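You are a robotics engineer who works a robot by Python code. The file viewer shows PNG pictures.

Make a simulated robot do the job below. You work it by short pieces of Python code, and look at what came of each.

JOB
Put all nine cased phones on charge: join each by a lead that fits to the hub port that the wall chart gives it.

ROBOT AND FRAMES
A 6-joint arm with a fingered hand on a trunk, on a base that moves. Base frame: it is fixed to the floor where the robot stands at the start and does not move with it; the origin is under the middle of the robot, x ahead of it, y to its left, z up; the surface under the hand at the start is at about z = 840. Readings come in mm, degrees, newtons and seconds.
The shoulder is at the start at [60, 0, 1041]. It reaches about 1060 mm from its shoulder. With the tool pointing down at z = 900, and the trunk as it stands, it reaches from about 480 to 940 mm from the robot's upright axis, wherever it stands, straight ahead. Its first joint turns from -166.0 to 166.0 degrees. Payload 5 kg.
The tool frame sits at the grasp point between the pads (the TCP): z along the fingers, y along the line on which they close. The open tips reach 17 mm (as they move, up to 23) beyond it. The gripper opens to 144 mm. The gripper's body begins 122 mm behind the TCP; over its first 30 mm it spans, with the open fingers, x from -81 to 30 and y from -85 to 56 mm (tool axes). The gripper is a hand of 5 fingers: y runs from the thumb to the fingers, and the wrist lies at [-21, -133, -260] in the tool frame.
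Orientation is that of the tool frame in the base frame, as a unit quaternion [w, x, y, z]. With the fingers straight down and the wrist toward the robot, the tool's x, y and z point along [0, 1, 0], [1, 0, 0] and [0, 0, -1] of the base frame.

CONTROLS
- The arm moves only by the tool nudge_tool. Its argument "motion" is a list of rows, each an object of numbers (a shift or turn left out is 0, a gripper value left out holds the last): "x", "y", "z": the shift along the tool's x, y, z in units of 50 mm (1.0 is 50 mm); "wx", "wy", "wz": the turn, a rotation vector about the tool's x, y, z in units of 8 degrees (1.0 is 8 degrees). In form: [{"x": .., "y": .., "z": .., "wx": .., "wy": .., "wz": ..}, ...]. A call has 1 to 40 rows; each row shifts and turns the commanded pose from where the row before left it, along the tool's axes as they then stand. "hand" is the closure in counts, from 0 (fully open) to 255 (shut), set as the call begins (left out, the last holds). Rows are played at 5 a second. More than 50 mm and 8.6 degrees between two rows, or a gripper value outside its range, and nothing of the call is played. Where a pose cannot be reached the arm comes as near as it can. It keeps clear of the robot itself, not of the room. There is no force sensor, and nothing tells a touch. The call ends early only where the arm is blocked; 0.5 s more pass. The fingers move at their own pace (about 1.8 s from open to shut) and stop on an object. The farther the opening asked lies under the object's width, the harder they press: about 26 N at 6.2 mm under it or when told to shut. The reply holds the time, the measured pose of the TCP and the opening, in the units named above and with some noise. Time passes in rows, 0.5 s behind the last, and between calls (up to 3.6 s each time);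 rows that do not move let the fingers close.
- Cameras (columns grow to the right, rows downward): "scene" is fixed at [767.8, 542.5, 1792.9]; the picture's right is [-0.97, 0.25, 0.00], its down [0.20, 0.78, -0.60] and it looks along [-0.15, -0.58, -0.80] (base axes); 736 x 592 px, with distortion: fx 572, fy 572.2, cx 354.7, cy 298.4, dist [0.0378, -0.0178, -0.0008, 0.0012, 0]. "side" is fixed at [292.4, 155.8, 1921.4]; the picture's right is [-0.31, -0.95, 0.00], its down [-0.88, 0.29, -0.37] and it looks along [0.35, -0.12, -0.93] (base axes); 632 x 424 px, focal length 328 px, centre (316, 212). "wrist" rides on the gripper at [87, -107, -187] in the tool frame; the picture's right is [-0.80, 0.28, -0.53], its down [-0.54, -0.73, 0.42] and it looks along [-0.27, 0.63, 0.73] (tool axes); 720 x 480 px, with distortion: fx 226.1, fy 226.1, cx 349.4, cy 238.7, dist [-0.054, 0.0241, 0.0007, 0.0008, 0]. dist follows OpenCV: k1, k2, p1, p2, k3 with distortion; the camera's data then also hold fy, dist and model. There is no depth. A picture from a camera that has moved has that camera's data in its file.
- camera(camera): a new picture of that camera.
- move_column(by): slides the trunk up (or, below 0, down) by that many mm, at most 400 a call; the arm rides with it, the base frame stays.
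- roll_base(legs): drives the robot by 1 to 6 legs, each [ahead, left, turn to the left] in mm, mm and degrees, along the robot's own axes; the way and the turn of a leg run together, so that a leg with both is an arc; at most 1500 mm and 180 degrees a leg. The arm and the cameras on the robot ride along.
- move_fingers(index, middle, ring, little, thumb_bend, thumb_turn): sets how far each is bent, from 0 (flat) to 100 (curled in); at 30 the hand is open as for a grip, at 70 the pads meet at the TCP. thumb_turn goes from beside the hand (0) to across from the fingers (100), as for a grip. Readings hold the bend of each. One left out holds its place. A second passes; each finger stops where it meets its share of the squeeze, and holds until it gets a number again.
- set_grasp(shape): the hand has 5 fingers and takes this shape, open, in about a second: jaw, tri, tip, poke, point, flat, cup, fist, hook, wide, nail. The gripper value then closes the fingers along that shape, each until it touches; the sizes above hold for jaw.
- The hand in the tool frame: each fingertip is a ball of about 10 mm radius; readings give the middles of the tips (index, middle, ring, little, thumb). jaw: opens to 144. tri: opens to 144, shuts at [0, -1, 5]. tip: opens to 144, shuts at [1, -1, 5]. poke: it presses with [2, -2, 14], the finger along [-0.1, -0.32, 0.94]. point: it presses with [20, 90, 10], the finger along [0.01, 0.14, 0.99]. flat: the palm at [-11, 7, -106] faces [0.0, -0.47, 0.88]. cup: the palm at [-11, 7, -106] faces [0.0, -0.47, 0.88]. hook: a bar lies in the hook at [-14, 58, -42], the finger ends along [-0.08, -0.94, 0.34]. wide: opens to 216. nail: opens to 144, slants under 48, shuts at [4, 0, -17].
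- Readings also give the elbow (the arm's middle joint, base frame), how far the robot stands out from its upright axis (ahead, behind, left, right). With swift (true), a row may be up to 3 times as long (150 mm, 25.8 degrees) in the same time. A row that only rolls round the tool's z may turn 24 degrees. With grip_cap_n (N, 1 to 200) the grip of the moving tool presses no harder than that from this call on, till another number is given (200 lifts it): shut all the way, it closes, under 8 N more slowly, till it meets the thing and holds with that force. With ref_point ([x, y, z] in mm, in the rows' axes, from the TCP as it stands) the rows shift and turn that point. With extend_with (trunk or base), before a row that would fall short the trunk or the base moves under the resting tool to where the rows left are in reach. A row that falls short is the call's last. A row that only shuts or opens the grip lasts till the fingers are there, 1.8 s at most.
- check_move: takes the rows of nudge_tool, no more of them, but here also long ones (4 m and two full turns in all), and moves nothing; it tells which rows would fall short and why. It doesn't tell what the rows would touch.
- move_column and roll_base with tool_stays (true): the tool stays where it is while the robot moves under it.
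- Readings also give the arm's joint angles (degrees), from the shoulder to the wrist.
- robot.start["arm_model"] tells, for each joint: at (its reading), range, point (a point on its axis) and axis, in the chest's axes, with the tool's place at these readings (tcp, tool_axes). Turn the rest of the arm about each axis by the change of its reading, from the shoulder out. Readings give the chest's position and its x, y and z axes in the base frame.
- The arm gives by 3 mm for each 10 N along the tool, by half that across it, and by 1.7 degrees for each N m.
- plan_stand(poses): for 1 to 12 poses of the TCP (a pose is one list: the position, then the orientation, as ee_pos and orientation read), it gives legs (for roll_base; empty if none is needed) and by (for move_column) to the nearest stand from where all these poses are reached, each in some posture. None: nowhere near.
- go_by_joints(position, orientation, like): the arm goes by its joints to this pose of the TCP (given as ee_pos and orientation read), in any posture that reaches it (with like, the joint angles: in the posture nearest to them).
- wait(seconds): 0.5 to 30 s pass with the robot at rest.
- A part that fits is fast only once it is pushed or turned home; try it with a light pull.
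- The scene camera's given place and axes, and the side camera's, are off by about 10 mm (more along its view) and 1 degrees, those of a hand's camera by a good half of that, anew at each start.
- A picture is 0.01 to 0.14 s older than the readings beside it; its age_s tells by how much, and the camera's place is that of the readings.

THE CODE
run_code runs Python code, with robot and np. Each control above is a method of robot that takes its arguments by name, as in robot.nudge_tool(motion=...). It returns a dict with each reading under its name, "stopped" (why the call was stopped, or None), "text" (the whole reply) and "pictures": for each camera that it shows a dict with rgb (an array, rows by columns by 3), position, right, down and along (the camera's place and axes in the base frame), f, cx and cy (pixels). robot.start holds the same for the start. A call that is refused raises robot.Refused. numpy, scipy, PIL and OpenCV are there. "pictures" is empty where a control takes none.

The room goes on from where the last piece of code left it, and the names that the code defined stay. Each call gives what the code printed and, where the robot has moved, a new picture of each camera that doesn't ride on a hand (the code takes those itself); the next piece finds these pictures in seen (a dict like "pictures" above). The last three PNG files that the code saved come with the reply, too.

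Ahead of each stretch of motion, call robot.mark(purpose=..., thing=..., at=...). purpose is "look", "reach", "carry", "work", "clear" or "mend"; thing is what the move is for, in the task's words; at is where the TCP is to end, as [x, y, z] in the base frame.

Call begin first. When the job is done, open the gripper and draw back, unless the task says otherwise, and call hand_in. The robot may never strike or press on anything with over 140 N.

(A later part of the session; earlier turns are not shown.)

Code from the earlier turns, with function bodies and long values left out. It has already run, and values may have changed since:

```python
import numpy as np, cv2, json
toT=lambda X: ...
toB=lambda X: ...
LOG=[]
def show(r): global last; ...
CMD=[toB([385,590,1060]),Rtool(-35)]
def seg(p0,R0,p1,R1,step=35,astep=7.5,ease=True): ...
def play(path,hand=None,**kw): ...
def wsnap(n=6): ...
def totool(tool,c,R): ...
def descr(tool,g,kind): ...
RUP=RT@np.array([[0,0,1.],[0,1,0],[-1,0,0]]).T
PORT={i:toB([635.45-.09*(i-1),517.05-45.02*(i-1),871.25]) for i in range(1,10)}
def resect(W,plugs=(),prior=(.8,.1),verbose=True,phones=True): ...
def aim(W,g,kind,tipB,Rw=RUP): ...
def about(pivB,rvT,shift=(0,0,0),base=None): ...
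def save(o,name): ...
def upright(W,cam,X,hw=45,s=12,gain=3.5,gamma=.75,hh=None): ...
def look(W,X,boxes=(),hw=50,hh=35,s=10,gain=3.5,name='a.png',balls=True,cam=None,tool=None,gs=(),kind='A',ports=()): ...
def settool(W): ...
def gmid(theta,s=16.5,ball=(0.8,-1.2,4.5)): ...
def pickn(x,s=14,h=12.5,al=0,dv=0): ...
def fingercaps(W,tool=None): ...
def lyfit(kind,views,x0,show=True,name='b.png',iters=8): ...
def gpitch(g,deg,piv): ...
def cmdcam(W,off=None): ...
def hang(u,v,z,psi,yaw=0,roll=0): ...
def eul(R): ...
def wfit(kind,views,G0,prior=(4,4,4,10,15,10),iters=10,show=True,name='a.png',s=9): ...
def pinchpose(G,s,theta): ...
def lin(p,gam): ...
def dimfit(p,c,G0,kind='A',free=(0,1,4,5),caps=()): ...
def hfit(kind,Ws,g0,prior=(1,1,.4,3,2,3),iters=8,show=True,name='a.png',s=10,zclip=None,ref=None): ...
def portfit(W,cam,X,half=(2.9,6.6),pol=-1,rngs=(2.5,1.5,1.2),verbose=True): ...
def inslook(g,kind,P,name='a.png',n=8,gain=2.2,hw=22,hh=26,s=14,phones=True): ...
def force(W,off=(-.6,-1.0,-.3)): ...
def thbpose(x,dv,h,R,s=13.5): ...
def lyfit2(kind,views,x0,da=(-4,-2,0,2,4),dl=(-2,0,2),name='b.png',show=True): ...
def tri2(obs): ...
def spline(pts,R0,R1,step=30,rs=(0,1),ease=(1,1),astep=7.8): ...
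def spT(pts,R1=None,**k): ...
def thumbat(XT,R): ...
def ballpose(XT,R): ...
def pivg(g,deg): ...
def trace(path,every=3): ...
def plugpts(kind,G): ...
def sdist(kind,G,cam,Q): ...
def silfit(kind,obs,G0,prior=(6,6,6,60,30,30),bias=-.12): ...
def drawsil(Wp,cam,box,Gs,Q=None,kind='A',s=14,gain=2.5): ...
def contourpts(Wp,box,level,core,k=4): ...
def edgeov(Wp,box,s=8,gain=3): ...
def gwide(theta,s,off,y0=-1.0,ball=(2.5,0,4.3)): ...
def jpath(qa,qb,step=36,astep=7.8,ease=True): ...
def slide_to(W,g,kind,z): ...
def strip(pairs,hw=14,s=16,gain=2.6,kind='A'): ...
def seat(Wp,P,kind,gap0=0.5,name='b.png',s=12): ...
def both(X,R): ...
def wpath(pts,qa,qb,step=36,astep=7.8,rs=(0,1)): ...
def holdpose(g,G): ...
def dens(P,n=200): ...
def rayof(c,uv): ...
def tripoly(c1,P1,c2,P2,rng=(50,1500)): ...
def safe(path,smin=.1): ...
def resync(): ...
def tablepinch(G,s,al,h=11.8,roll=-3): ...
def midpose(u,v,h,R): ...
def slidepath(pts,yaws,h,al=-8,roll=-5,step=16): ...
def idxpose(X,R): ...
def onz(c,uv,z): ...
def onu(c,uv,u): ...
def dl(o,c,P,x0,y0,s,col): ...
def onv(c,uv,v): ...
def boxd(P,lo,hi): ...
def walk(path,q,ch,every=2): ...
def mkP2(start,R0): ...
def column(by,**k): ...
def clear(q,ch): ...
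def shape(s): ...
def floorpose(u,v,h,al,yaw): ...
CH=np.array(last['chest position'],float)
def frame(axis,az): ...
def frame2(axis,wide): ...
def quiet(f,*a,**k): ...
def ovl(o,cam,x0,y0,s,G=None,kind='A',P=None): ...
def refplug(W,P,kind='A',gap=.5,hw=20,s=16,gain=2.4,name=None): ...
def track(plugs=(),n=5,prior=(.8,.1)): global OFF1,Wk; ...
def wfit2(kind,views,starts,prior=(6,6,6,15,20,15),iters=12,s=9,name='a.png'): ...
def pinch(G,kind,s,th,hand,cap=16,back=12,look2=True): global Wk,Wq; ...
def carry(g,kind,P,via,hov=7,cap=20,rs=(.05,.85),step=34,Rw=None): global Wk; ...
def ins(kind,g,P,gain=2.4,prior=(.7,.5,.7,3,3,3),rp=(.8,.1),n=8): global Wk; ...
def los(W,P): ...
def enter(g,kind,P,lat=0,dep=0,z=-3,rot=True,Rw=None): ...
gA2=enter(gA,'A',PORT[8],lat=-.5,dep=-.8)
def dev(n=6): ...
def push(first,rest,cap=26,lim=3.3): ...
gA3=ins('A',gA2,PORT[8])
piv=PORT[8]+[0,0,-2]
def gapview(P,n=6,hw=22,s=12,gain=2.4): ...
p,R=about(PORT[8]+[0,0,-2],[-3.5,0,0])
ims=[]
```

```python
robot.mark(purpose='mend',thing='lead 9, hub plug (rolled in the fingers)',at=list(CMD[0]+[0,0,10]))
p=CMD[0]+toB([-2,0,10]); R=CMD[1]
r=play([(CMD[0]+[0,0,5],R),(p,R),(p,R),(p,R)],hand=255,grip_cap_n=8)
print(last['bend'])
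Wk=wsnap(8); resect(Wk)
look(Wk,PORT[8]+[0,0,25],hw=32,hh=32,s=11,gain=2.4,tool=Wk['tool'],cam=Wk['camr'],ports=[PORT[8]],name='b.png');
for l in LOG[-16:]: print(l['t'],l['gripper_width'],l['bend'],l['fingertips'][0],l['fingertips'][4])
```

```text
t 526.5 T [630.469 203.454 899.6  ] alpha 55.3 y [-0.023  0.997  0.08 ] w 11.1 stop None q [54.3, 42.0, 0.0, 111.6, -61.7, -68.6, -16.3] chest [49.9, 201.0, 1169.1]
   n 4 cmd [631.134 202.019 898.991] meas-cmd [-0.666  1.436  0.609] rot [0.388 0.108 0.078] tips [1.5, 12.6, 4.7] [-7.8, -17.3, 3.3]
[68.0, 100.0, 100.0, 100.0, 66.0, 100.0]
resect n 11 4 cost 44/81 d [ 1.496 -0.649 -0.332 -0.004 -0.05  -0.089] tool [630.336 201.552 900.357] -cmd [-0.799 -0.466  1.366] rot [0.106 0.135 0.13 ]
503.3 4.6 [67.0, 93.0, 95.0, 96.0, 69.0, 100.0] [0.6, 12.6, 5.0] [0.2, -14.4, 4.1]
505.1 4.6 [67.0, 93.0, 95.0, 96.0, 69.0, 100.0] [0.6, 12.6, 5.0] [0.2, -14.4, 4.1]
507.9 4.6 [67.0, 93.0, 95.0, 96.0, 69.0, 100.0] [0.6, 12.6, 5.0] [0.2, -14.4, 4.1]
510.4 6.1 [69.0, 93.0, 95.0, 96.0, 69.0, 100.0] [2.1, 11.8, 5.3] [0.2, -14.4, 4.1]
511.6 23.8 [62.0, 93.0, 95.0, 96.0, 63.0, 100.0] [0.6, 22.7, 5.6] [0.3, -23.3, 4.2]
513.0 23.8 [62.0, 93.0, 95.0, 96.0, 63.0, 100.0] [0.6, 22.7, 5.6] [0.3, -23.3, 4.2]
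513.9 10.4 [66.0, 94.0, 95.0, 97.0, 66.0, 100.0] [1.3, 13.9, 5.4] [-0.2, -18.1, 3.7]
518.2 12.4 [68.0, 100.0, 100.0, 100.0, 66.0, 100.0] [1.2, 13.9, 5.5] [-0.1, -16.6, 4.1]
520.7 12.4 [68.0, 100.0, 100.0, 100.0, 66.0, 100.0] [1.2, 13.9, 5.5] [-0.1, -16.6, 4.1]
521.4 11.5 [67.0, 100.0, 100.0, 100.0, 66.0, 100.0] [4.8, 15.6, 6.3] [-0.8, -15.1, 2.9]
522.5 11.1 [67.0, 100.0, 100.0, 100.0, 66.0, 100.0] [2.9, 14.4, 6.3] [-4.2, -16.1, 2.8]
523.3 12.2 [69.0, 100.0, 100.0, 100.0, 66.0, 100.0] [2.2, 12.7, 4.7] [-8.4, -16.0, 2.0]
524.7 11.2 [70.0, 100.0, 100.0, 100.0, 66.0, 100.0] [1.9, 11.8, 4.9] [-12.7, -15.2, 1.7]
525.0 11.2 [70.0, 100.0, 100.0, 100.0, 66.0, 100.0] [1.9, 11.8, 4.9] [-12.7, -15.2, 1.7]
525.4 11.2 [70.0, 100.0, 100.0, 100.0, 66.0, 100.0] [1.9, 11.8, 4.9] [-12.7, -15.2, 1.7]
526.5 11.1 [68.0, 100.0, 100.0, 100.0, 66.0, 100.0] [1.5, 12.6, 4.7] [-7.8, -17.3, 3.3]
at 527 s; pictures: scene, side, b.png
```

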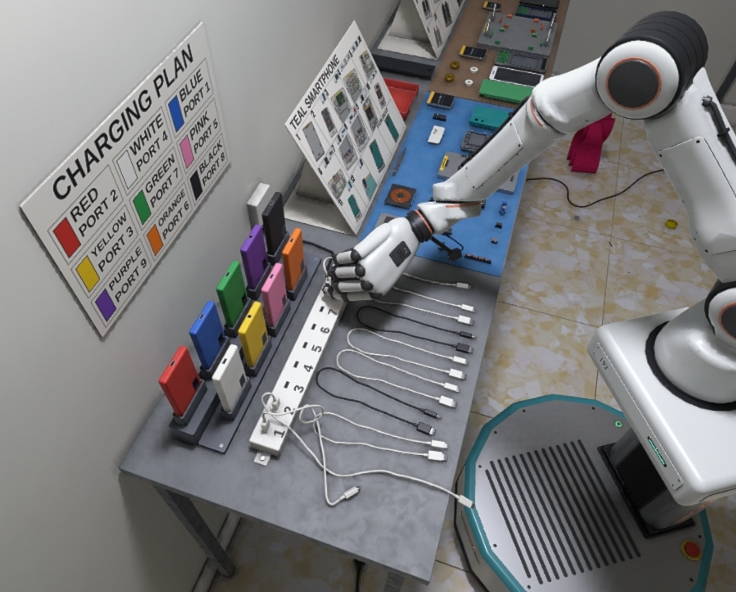

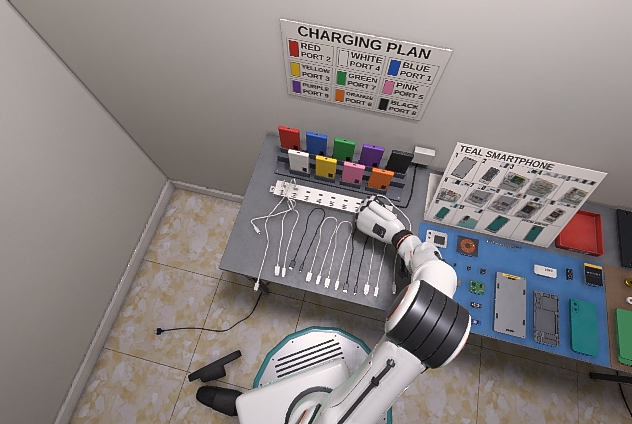

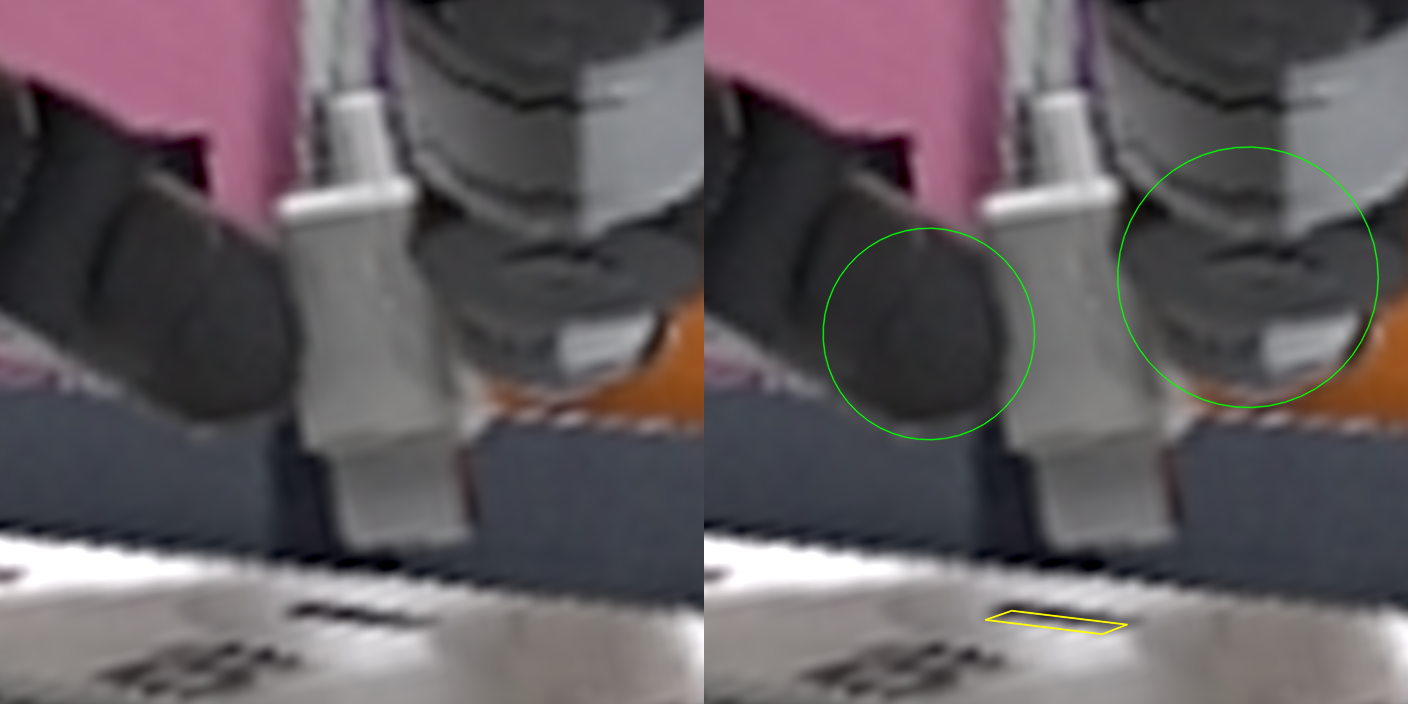

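```python
p,R=CMD[0].copy(),CMD[1].copy()
r=play([(p,R)]*4,hand=255,grip_cap_n=3.5)
Wk=wsnap(8); resect(Wk)
look(Wk,PORT[8]+[0,0,25],hw=32,hh=32,s=11,gain=2.4,tool=Wk['tool'],cam=Wk['camr'],ports=[PORT[8]],name='b.png');
t_old=[(l['t'],l['gripper_width'],l['fingertips'][0],l['fingertips'][4],toT(np.array(l['ee_pos'])).round(1),toT(np.array(l['ee_pos'])-l['cmd'][0]).round(1)) for l in LOG if 'cmd' in l and l['shape']=='tip' and toT(np.array(l['ee_pos']))[0]>600 and l['t']<420]
for x in t_old: print(*x)
```

```text
t 527.6 T [630.414 203.538 899.5  ] alpha 55.3 y [-0.024  0.997  0.079] w 12.7 stop None q [54.3, 42.1, 0.0, 111.6, -61.7, -68.6, -16.3] chest [49.9, 201.0, 1169.1]
   n 4 cmd [631.134 202.019 898.991] meas-cmd [-0.72   1.519  0.509] rot [0.31  0.186 0.164] tips [1.1, 14.9, 6.1] [-3.7, -19.1, 4.2]
resect n 11 4 cost 40/81 d [ 1.269 -0.804 -0.161 -0.032 -0.031 -0.091] tool [630.388 201.691 900.073] -cmd [-0.746 -0.328  1.082] rot [0.119 0.118 0.118]
73.6 0.1 [3.0, 4.3, 6.7] [-2.6, -11.1, 4.6] [625.8 470.7 914.2] [ 0.4 -0.9  0.3]
105.9 0.0 [2.3, 5.8, 6.0] [0.3, -9.4, 4.6] [626.4 472.6 907.4] [ 1.4  0.6 -0.1]
166.3 13.6 [1.8, 13.6, 4.9] [-0.3, -17.4, 3.8] [633.1 472.9 907.8] [-0.7 -1.  -2. ]
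167.3 13.7 [1.8, 13.6, 4.9] [-0.3, -17.4, 3.8] [633.2 472.8 900.8] [-0.4 -0.7  1.2]
168.5 12.8 [0.6, 14.4, 5.3] [0.2, -16.4, 4.7] [633.4 471.5 898.9] [ 0.2 -1.9  0.6]
169.4 12.8 [0.6, 14.4, 5.3] [0.2, -16.4, 4.7] [633.4 472.4 897.7] [ 0.1 -1.   3.4]
170.4 12.8 [0.6, 14.4, 5.3] [-1.4, -15.8, 3.7] [633.6 473.7 896.9] [ 0.9 -0.3  6.6]
171.2 12.9 [0.6, 14.4, 5.3] [0.2, -16.3, 4.6] [635.9 472.8 895. ] [ 1.2 -1.2  4.7]
172.1 13.0 [1.3, 13.3, 4.8] [-0.2, -16.0, 2.4] [634.4 473.  890.6] [ 1.3 -1.   4.3]
173.0 12.9 [1.7, 14.9, 5.3] [1.5, -16.1, 3.5] [633.3 471.9 893.3] [ 0.2 -2.1 -1.8]
173.9 20.7 [1.8, 19.0, 4.9] [1.3, -20.3, 3.4] [633.3 471.9 893.7] [ 0.3 -2.   0.2]
295.4 3.3 [1.8, 10.8, 5.5] [3.9, -11.9, 4.4] [636.2 517.8 910.4] [-0.6 -0.9 -1.8]
296.3 3.3 [1.8, 10.8, 5.5] [3.9, -11.9, 4.4] [636.4 517.8 900.3] [ 0.5 -1.  -1.1]
297.9 3.7 [1.8, 10.3, 5.2] [2.6, -11.9, 4.9] [636.1 518.1 896.3] [ 0.3 -0.2  1.4]
298.9 3.8 [1.8, 10.3, 5.2] [2.6, -11.9, 4.9] [635.3 519.4 898.3] [ 0.8 -1.2  0.5]
300.2 4.4 [1.8, 10.3, 5.2] [2.9, -10.5, 3.5] [635.5 520.7 895.7] [ 2.2 -1.6 -1.1]
301.6 4.3 [1.8, 10.3, 5.2] [2.9, -11.1, 3.7] [636.6 521.4 887.3] [2.8 0.4 3.5]
302.7 3.9 [3.4, 10.3, 6.2] [3.9, -11.9, 4.4] [634.8 519.2 889.9] [-0.5 -2.2 -1.7]
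303.6 15.0 [2.0, 17.5, 5.7] [3.6, -18.0, 4.1] [636.  519.2 888.9] [ 0.7 -2.2 -1.2]
305.4 25.3 [1.0, 22.0, 5.6] [0.0, -23.9, 4.1] [622.2 575.7 948.9] [ 0.9  0.1 -1. ]
324.7 0.1 [3.8, 4.0, 3.9] [-8.1, -4.8, 0.8] [ 767.4  430.9 1071.9] [ 2.3 -0.7 -0.2]
326.6 31.5 [0.3, 26.1, 6.1] [0.2, -26.4, 3.4] [645.4 465.7 979.6] [ 0.4  0.7 -1.4]
327.6 31.5 [0.3, 26.1, 6.1] [0.2, -26.4, 3.4] [673.7 464.4 951.9] [ 0.7 -0.6 -1.1]
329.5 0.0 [2.9, 4.9, 5.9] [0.6, -10.0, 5.6] [673.1 463.7 951.6] [ 0.1 -1.3 -1.4]
332.3 0.0 [1.8, 5.5, 5.4] [0.2, -9.6, 5.2] [ 656.   483.4 1149.1] [ 1.  -1.6 -0.9]
335.5 0.0 [1.8, 5.5, 5.4] [0.2, -9.6, 5.2] [ 611.7  515.5 1323.3] [ 1.7 -1.5 -0. ]
at 528 s; pictures: scene, side, b.png
```

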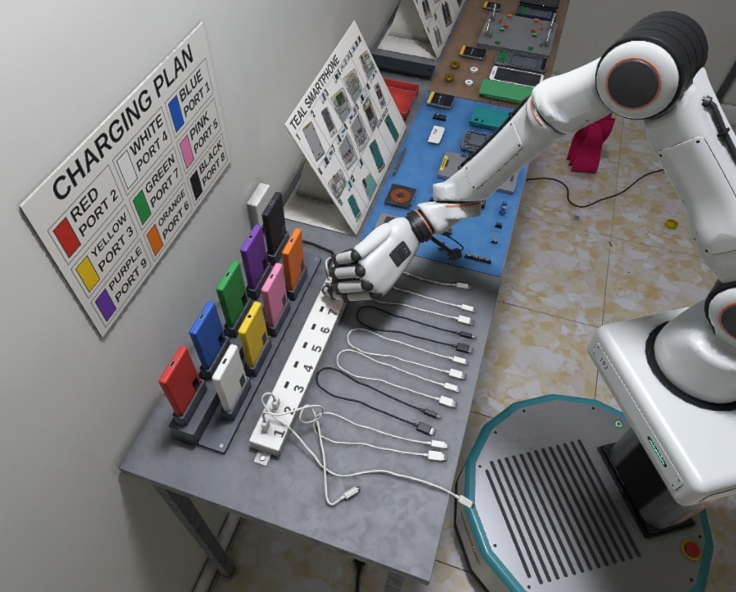

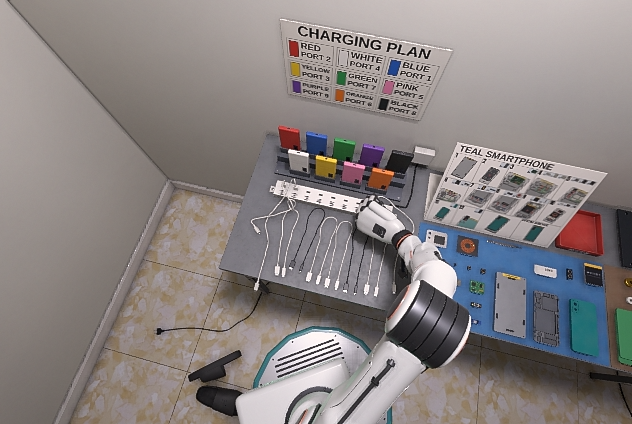

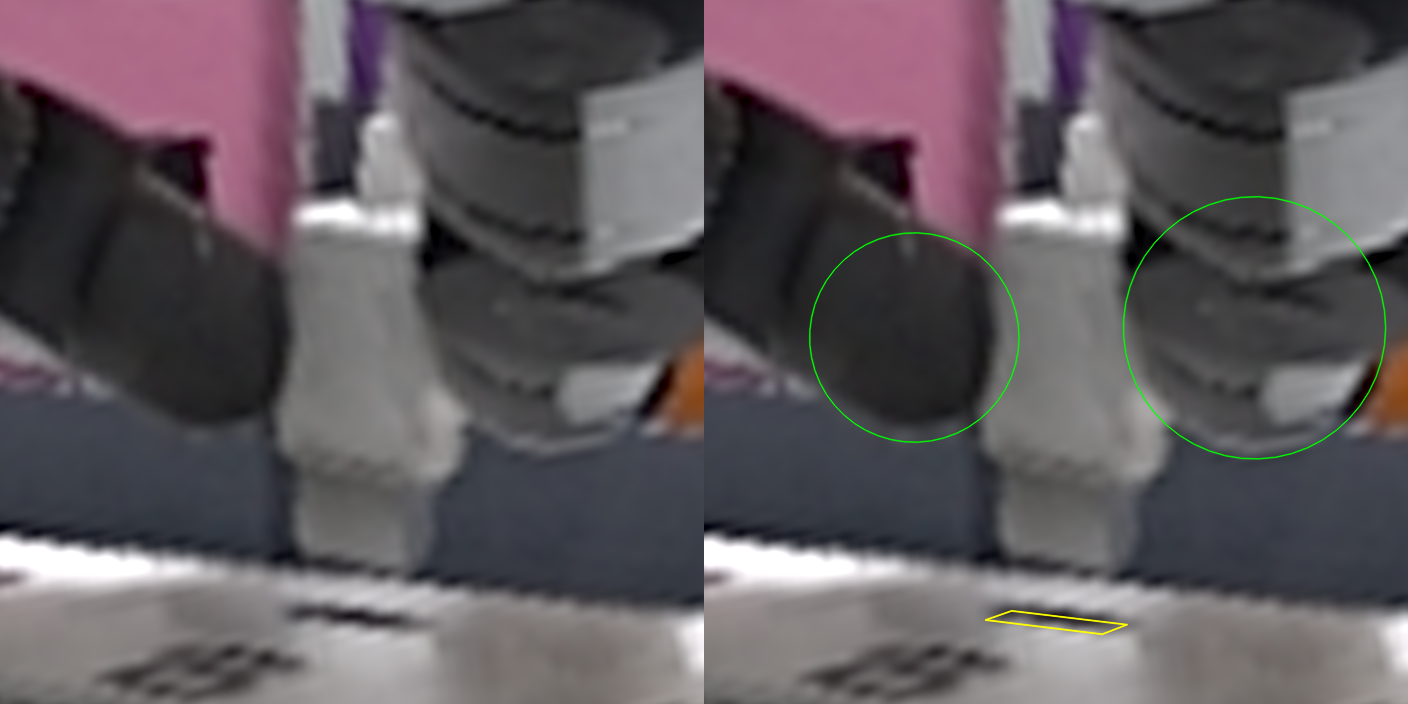

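```python
g1=gmid(57,12.5,(-1,-2,5))
gA=hfit('A',[Wk],g1,prior=(3,1,1.5,6,6,6),s=14,iters=14); descr(Wk['tool'],gA,'A'); print(toT(PORT[8]))
look(Wk,PORT[8]+[0,0,22],hw=26,hh=28,s=13,gain=2.6,gs=[gA],tool=Wk['tool'],cam=Wk['camr'],ports=[PORT[8]],name='b.png');
```

```text
hfit d [-0.636 -0.331 -0.091 -2.243 -0.184  0.673] cost 1.58 tip [17.396 -2.578 17.13 ] balls [-1.  17.2  1. ] [  3.6 -16.8  -1.4]
   centre [635.172 199.716 896.741] tip [634.574 201.036 875.892] axis [ 2.9 -6.3 99.8] wide [ 1.6 99.8  6.3]
[634.82 201.91 871.25]
at 528 s; pictures: a.png, b.png
```

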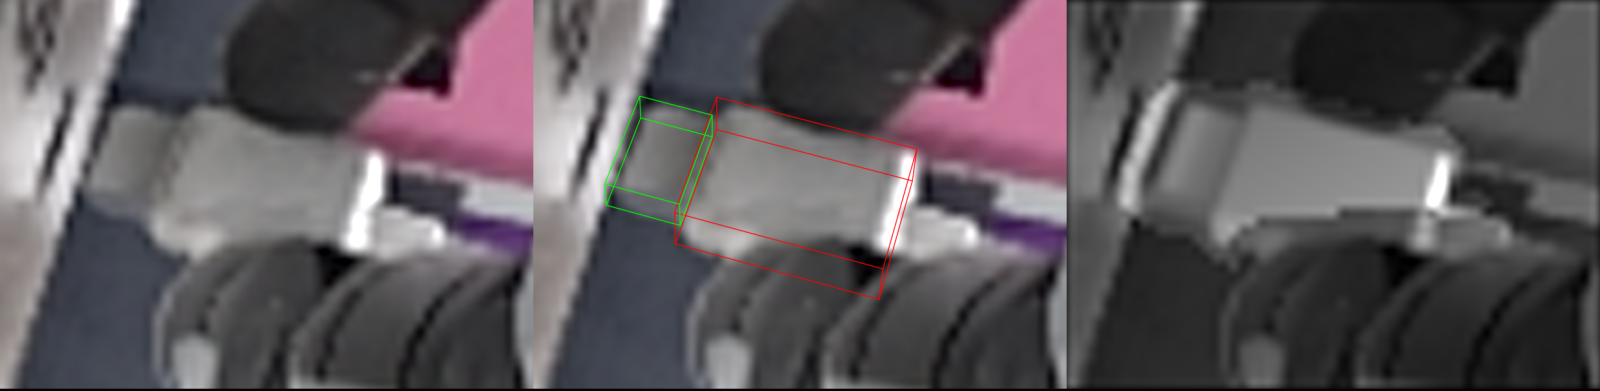

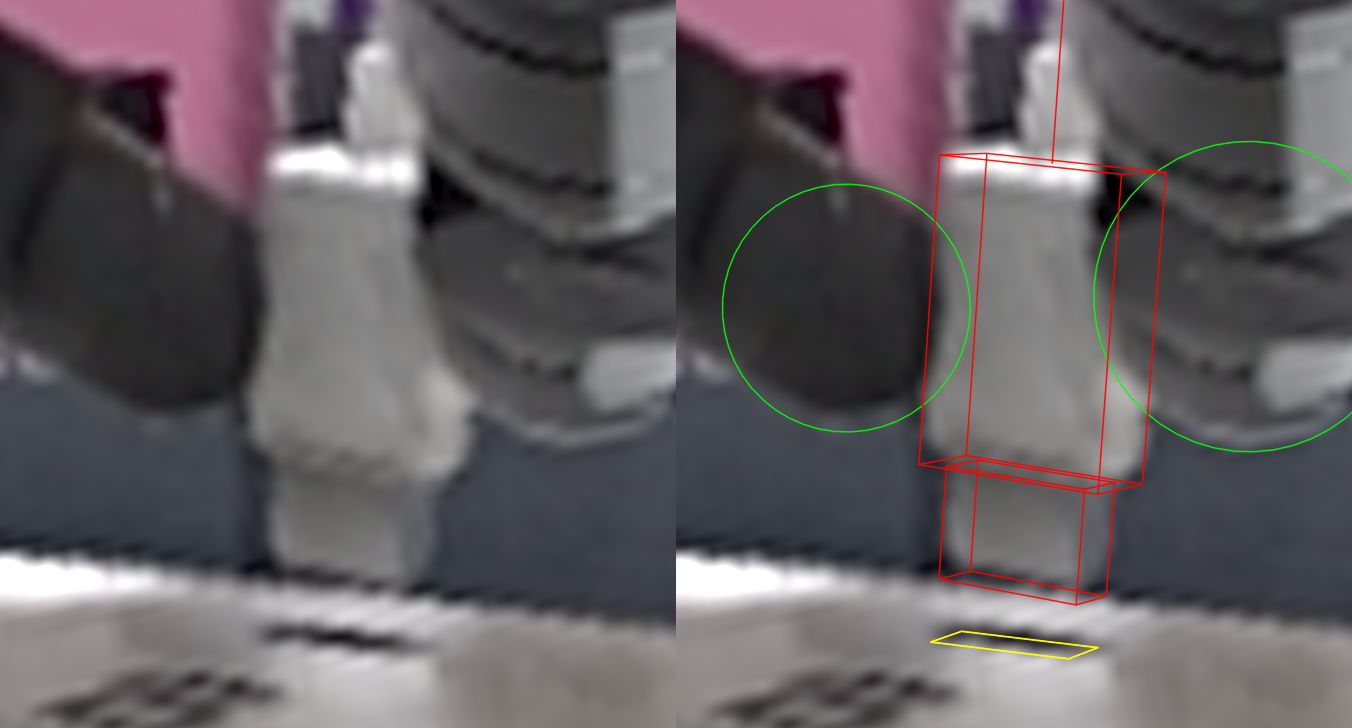

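```python
def steps(p,R,P,dds,caps,s=11,hw=20):
    ims=[]
    for dd,cap in zip(dds,caps):
        quiet(play,[(p+toB(dd),R)],hand=255,grip_cap_n=cap)
        im,d=gapview(P,n=8,hw=hw,s=s); cv2.putText(im,str(dd),(5,15),0,.5,(255,255,0),1); ims.append(im); print(dd,cap,'lag',d,'w',last['gripper_width'],last['fingertips'][0],last['fingertips'][4])
    while len(ims)%3: ims.append(ims[0]*0)
    save(np.vstack([np.hstack(ims[i:i+3]) for i in range(0,len(ims),3)]),'a.png')
robot.mark(purpose='work',thing='lead 9, hub plug into port 8',at=list(CMD[0]+[0,0,-14]))
pE,RE=aim(Wk,gA,'A',PORT[8]+toB([.5,.2,0]))
quiet(play,seg(CMD[0],CMD[1],pE+[0,0,2.5],RE,3,astep=3,ease=False),hand=255,grip_cap_n=5)
steps(pE,RE,PORT[8],[(0,0,1),(0,0,-1.5),(0,0,-3)],[5,5,5])
```

```text
(0, 0, 1) 5 lag [-0.9 -0.7 -0.1] w 11.3 [1.3, 14.0, 6.1] [-3.7, -19.1, 4.2]
(0, 0, -1.5) 5 lag [-0.3 -1.1  1.7] w 11.3 [1.3, 14.0, 6.1] [-3.7, -19.1, 4.2]
(0, 0, -3) 5 lag [ 0.3 -1.1  3.4] w 11.3 [1.3, 14.0, 6.1] [-4.6, -18.9, 3.0]
at 530 s; pictures: scene, side, a.png
```

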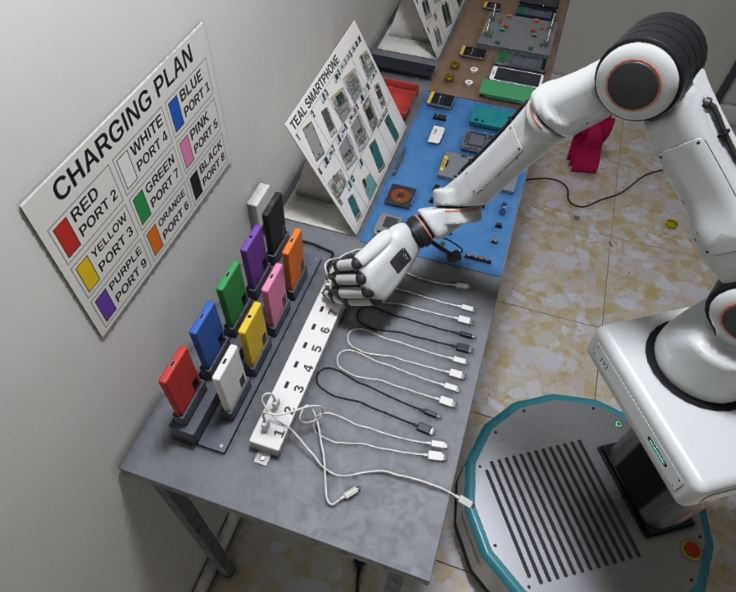

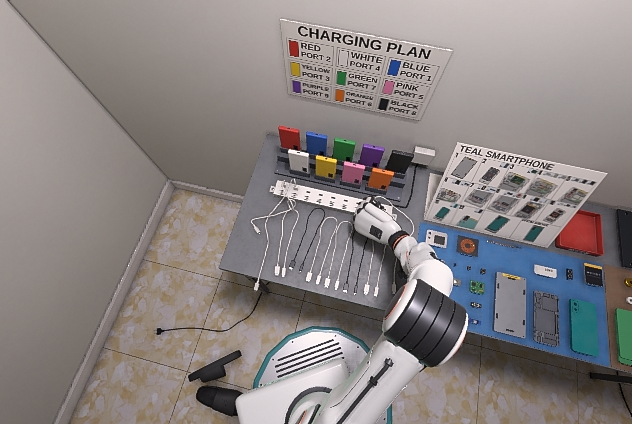

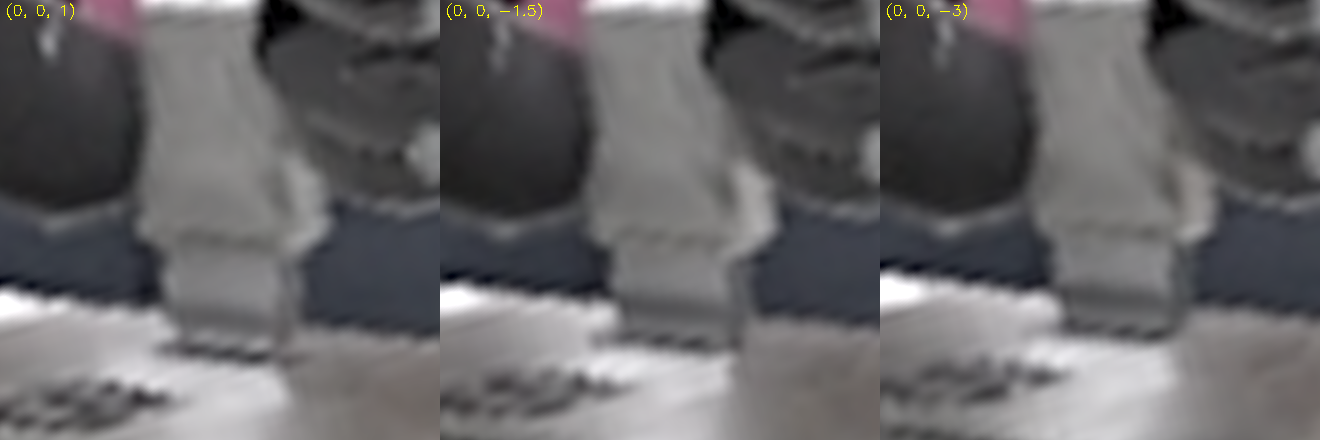

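```python
steps(pE,RE,PORT[8],[(-.8,.2,-.3),(-1.8,.3,-.5),(-1.8,.3,-2),(-1.8,.3,-3.5),(-1.8,.3,-5)],[5,5,5,5,6])
```

```text
(-0.8, 0.2, -0.3) 5 lag [-0.7 -0.8 -0.4] w 11.3 [1.3, 14.0, 6.1] [-4.1, -18.7, 3.8]
(-1.8, 0.3, -0.5) 5 lag [-1.1 -0.7 -0. ] w 11.3 [1.3, 14.0, 6.1] [-4.1, -18.7, 3.8]
(-1.8, 0.3, -2) 5 lag [-0.8 -0.7  1.2] w 11.3 [1.3, 14.0, 6.1] [-4.1, -18.7, 3.8]
(-1.8, 0.3, -3.5) 5 lag [-0.9 -1.7  0.9] w 11.3 [1.3, 14.0, 6.1] [-5.5, -19.2, 4.3]
(-1.8, 0.3, -5) 6 lag [-0.8 -0.3  0.7] w 11.3 [1.3, 14.0, 6.1] [-5.5, -19.2, 4.3]
at 533 s; pictures: scene, side, a.png
```

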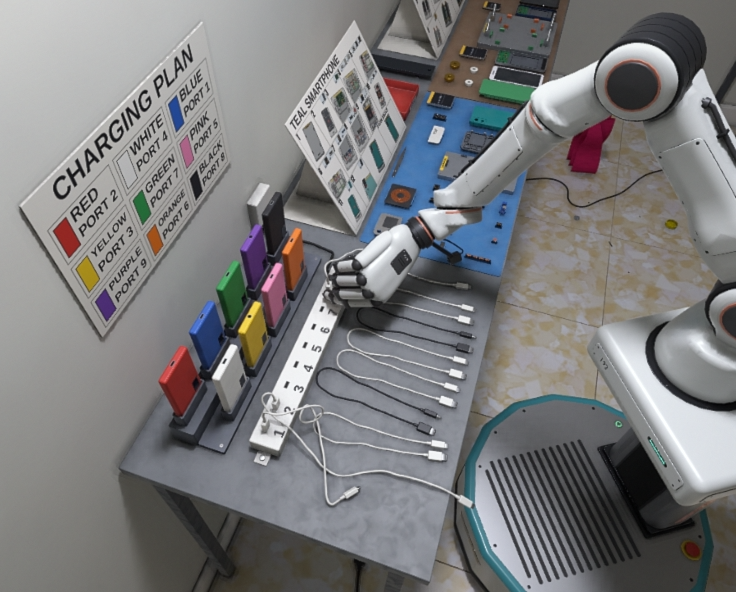

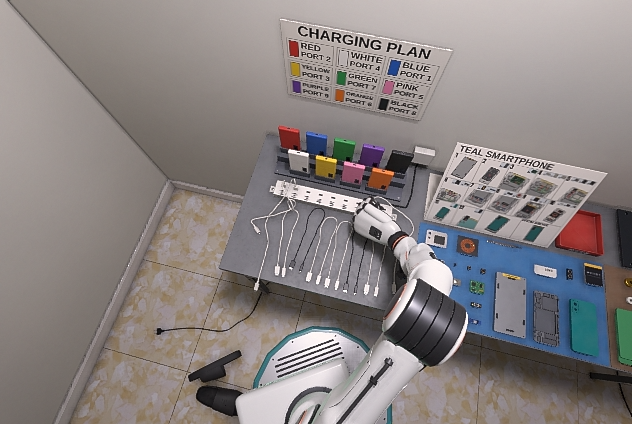

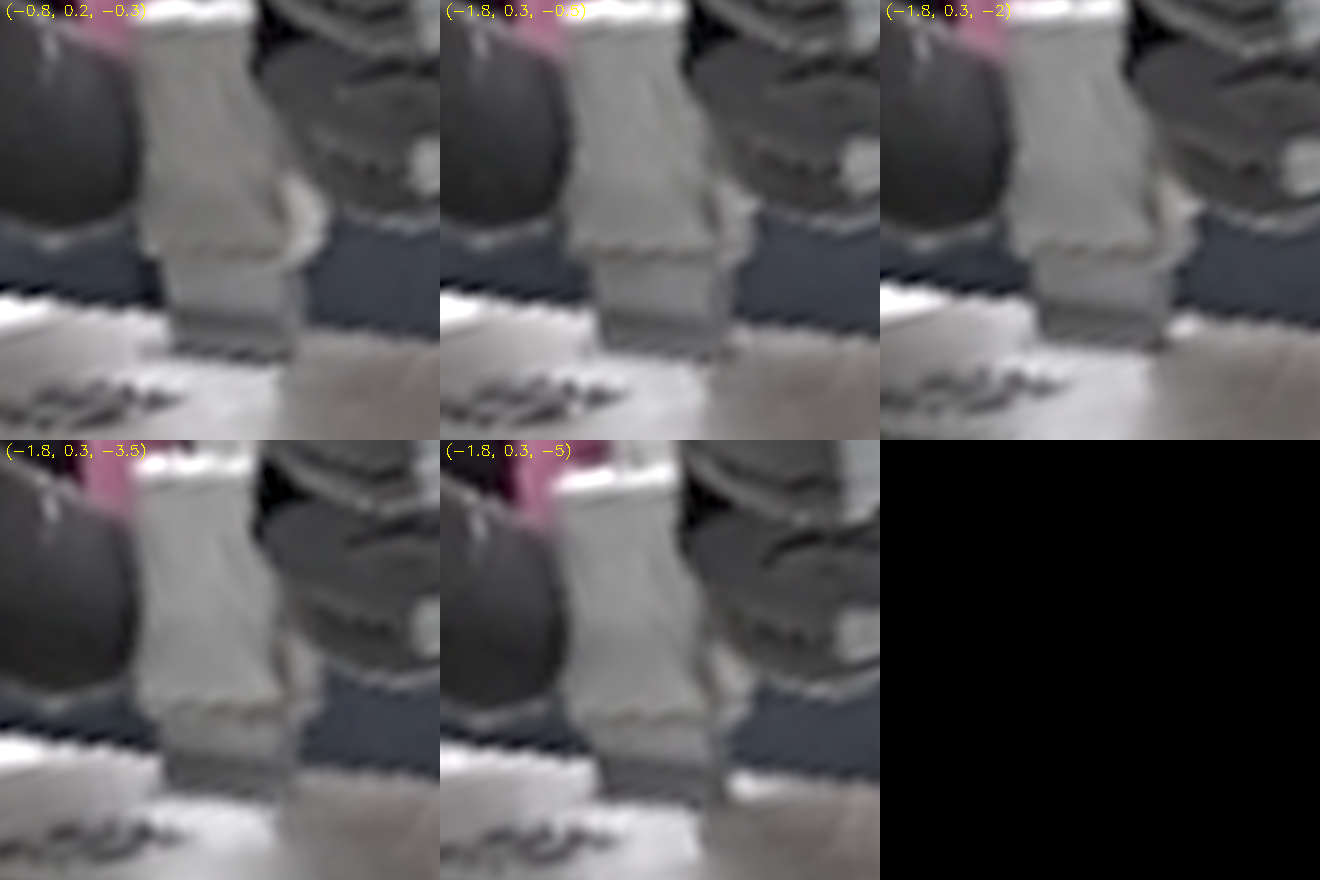

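```python
def ballw():
    ft=np.array(last['fingertips']); return CMD[0]+CMD[1]@((ft[0]+ft[4])/2)
quiet(play,[(CMD[0]+[0,0,1.3],CMD[1])]*2,hand=255,grip_cap_n=2.5)
im0,_=gapview(PORT[8],n=8,hw=20,s=14)
piv=ballw(); base=(CMD[0].copy(),CMD[1].copy())
play([about(piv,[0,a,0],base=base) for a in (3,6,9)],hand=255)
im1,_=gapview(PORT[8],n=8,hw=20,s=14); save(np.hstack([im0,im1]),'a.png')
```

```text
t 535.0 T [629.516 204.744 891.   ] alpha 47.7 y [-0.038  0.999  0.014] w 11.0 stop None q [52.2, 40.3, 0.0, 109.0, -72.9, -60.3, -7.5] chest [50.0, 201.1, 1169.1]
   n 3 cmd [629.682 204.843 891.126] meas-cmd [-0.166 -0.099 -0.126] rot [-0.083  0.203  0.151] tips [1.5, 14.9, 5.8] [-2.1, -18.8, 3.9]
at 535 s; pictures: scene, side, a.png
```

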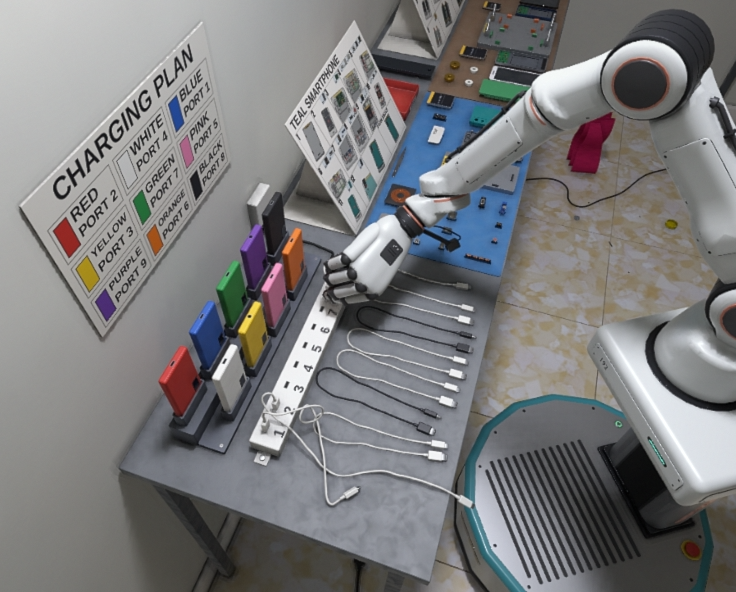

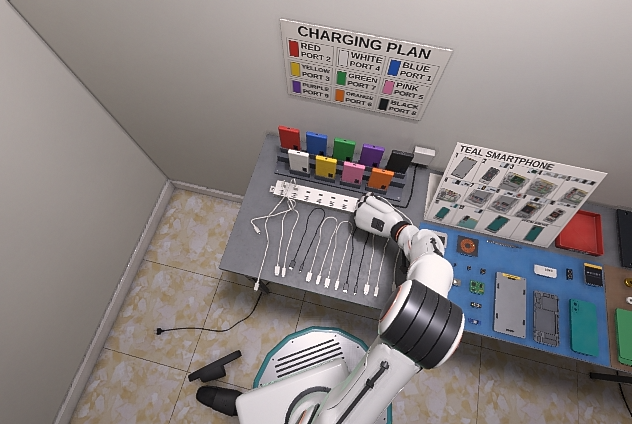

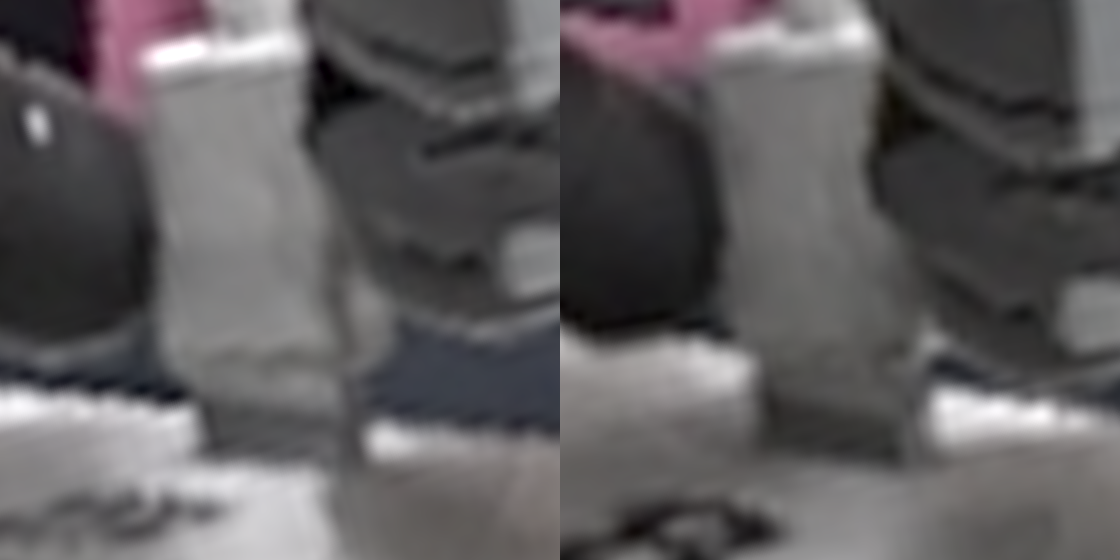

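```python
piv=ballw(); base=(CMD[0].copy(),CMD[1].copy())
play([about(piv,[0,a,0],[0,-a/13*1.2,0],base=base) for a in (3.2,6.5,9.7,13)],hand=255)
Wk=wsnap(10); resect(Wk)
G0=(PORT[8]+[0,0,18.9],RUP)
gA=hfit('A',[Wk],totool(Wk['tool'],*G0),prior=(1,.5,.5,3,4,4),s=14,iters=12,zclip=PORT[8][2]); descr(Wk['tool'],gA,'A'); print(toT(PORT[8]),'ball mid',toT(Wk['tool'][0]+Wk['tool'][1]@np.mean([last['fingertips'][0],last['fingertips'][4]],0)))
look(Wk,PORT[8]+[0,0,16],hw=26,hh=24,s=13,gain=3,gs=[gA],tool=Wk['tool'],cam=Wk['camr'],ports=[PORT[8]],name='b.png');
```

```text
t 536.1 T [630.222 203.652 892.   ] alpha 34.8 y [-0.036  0.999  0.023] w 11.0 stop None q [50.7, 40.8, 0.0, 100.6, -91.5, -58.9, 18.5] chest [50.1, 201.0, 1169.1]
   n 4 cmd [630.469 203.643 891.917] meas-cmd [-0.247  0.009  0.083] rot [0.015 0.076 0.295] tips [1.9, 14.9, 5.6] [-2.1, -18.8, 3.9]
resect n 14 3 cost 27/109 d [ 1.258  0.242  0.554  0.108 -0.058  0.092] tool [629.941 203.679 891.548] -cmd [-0.528  0.036 -0.369] rot [0.05  0.342 0.241]
hfit d [0.689 0.061 0.176 0.498 2.019 1.244] cost 0.90 tip [ 9.03  -2.819 19.929] balls [-4.4 16.9  3.3] [ -2.1 -16.8   0.2]
   centre [634.644 201.971 890.839] tip [633.91  201.515 869.957] axis [ 3.5  2.2 99.9] wide [ -0.9 100.   -2.2]
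[634.82 201.91 871.25] ball mid [632.785 201.92  887.651]
at 536 s; pictures: scene, side, a.png, b.png
```

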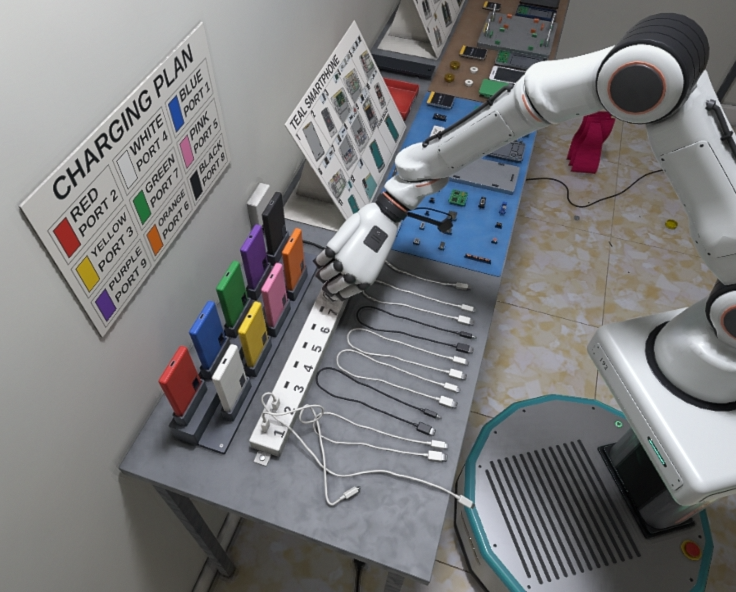

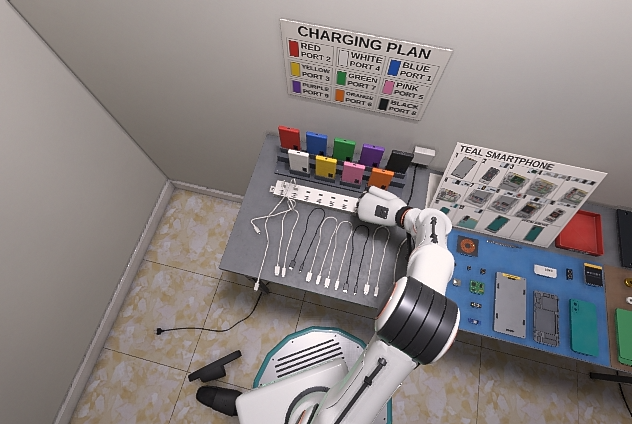

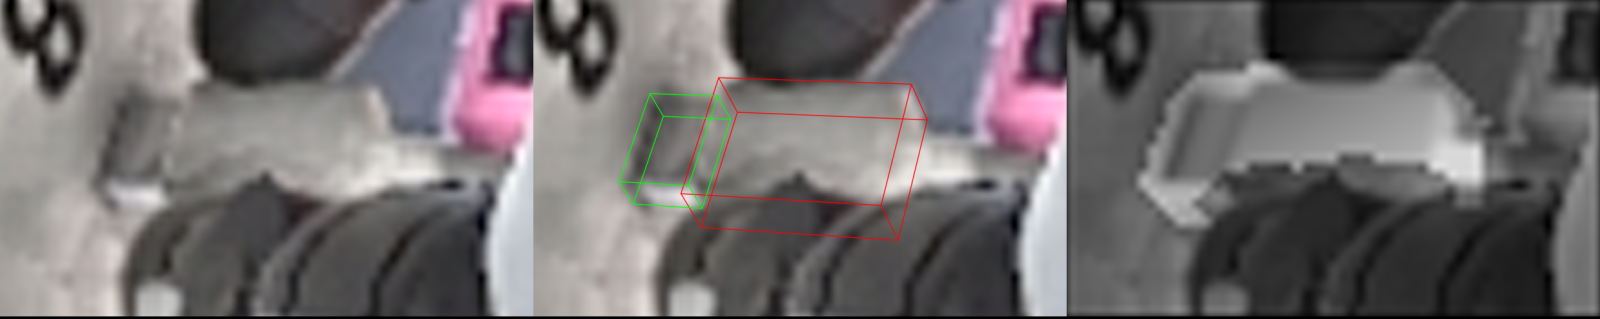

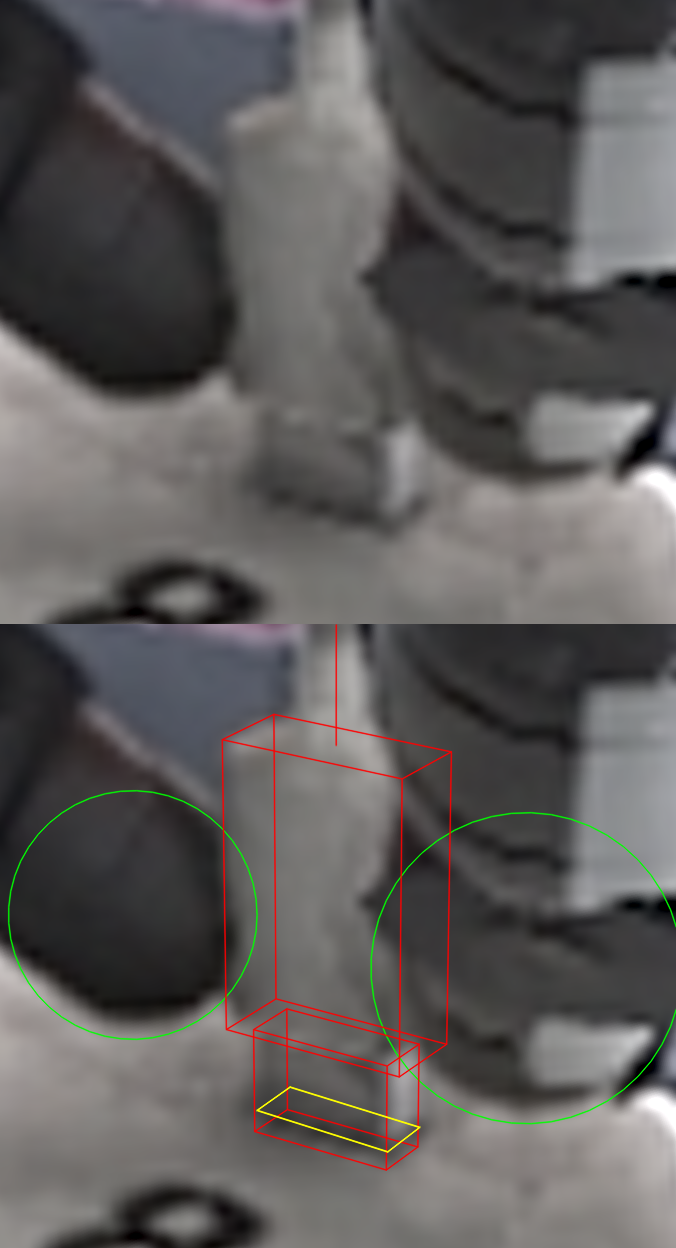

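```python
pE,RE=CMD[0].copy(),CMD[1].copy()
steps(pE,RE,PORT[8],[(0,0,0),(0,0,-2.5),(0,0,-5)],[13,13,13],s=11,hw=20)
```

```text
(0, 0, 0) 13 lag [-1.  -1.6 -0.2] w 10.6 [2.5, 12.7, 5.2] [-7.4, -16.9, 3.5]
(0, 0, -2.5) 13 lag [-0.  -1.2  0.3] w 10.1 [2.5, 12.7, 5.2] [-8.9, -16.9, 2.8]
(0, 0, -5) 13 lag [-0.5 -1.1  2.1] w 10.0 [2.5, 12.7, 5.2] [-8.9, -16.9, 2.8]
at 539 s; pictures: scene, side, a.png
```

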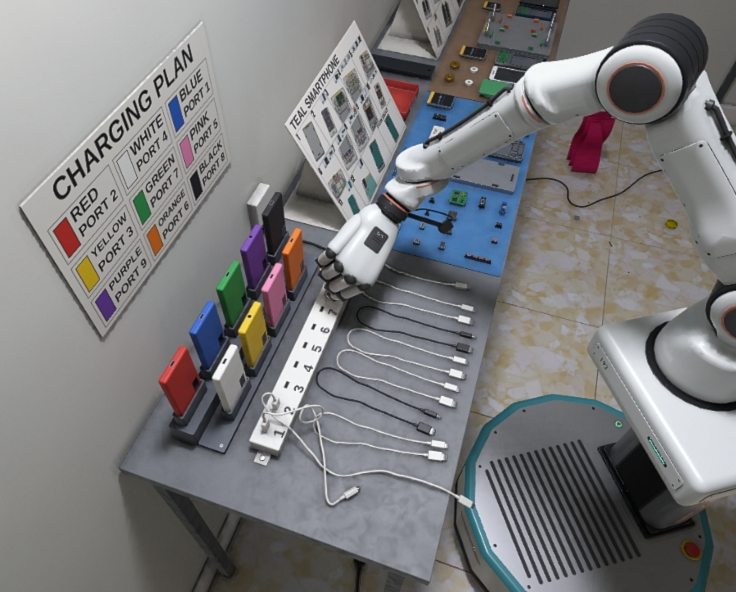

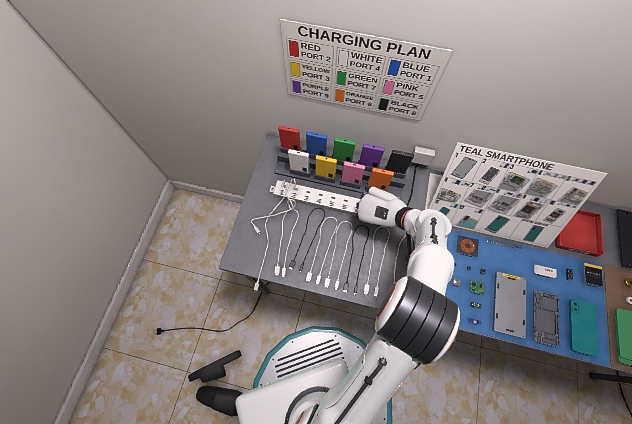

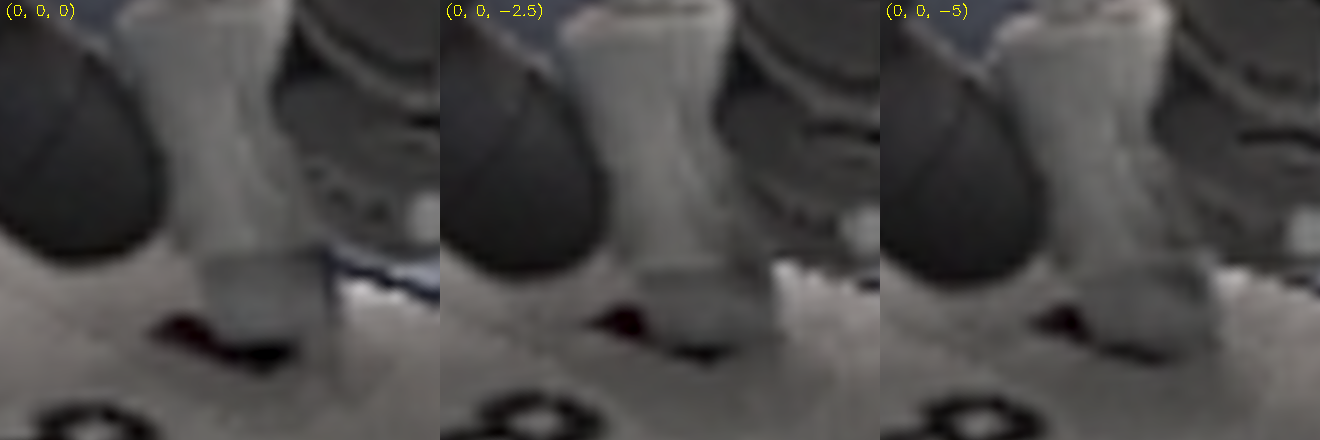

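```python
robot.mark(purpose='mend',thing='lead 9, hub plug (grip anew at the table edge)',at=list(toB([285,104,842])))
play([(CMD[0]+[0,0,z],CMD[1]) for z in (4,9,16)],hand=255,grip_cap_n=5)
Wk=wsnap(6); resect(Wk)
gA=hfit('A',[Wk],gA,prior=(2,1,1.5,6,6,6),s=14,iters=12); descr(Wk['tool'],gA,'A'); print(np.degrees(np.arctan2(-gA[1][0,0],-gA[1][2,0])))
OFF1=np.array([-1.2,-.5,1.2])
Gr=hang(282,104,833,38,-3,0); p,R=holdpose(gA,Gr); print(toT(p),eul(R))
path=spline([CMD[0]]+[toB(v) for v in [(590,190,960),(470,150,985),(350,115,940),(295,105,875)]]+[p+[0,0,8]],CMD[1],R,step=30,rs=(.1,.9))
walk(path,last['joint angles'],CH,0); safe(path);
```

```text
t 539.7 T [629.52  203.079 903.6  ] alpha 34.8 y [-0.036  0.999  0.023] w 10.5 stop None q [50.8, 39.4, 0.0, 100.9, -92.1, -59.3, 19.8] chest [50.1, 201.0, 1169.1]
   n 3 cmd [630.469 203.643 902.917] meas-cmd [-0.948 -0.564  0.683] rot [0.015 0.076 0.295] tips [2.0, 12.9, 5.9] [-4.7, -18.3, 4.5]
resect n 16 3 cost 32/107 d [ 1.485  0.494  0.054  0.17  -0.011  0.097] tool [629.967 202.513 903.14 ] -cmd [-0.502 -1.13   0.223] rot [0.06  0.16  0.271]
hfit d [ 0.078 -0.29   0.134  0.776 -1.503  8.883] cost 1.07 tip [ 8.465 -6.324 19.735] balls [-2.4 15.8  2.9] [ -3.6 -15.7  -2.1]
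   centre [634.545 200.519 902.534] tip [634.484 196.854 881.958] axis [ 0.3 17.5 98.5] wide [ -2.6  98.4 -17.5]
35.337697623513726
[281.252 106.579 835.946] [ 17.145 170.63  172.128]
  min {'slab': 13, 'leg': 416, 'slip': 889, 'C2': 340, 'hub': 28, 'ph': 47, 'wall': 202, 'ph2': 102, 'cords': 161, 'base': 531, 'floor': 849}
   rows 20 jstep 5 smin 0.32 [  51.   22.  102. -124.  -88.   20.] [ 73.  39. 114. -92. -59.  72.] cam z 1015
at 540 s; pictures: scene, side, a.png
```

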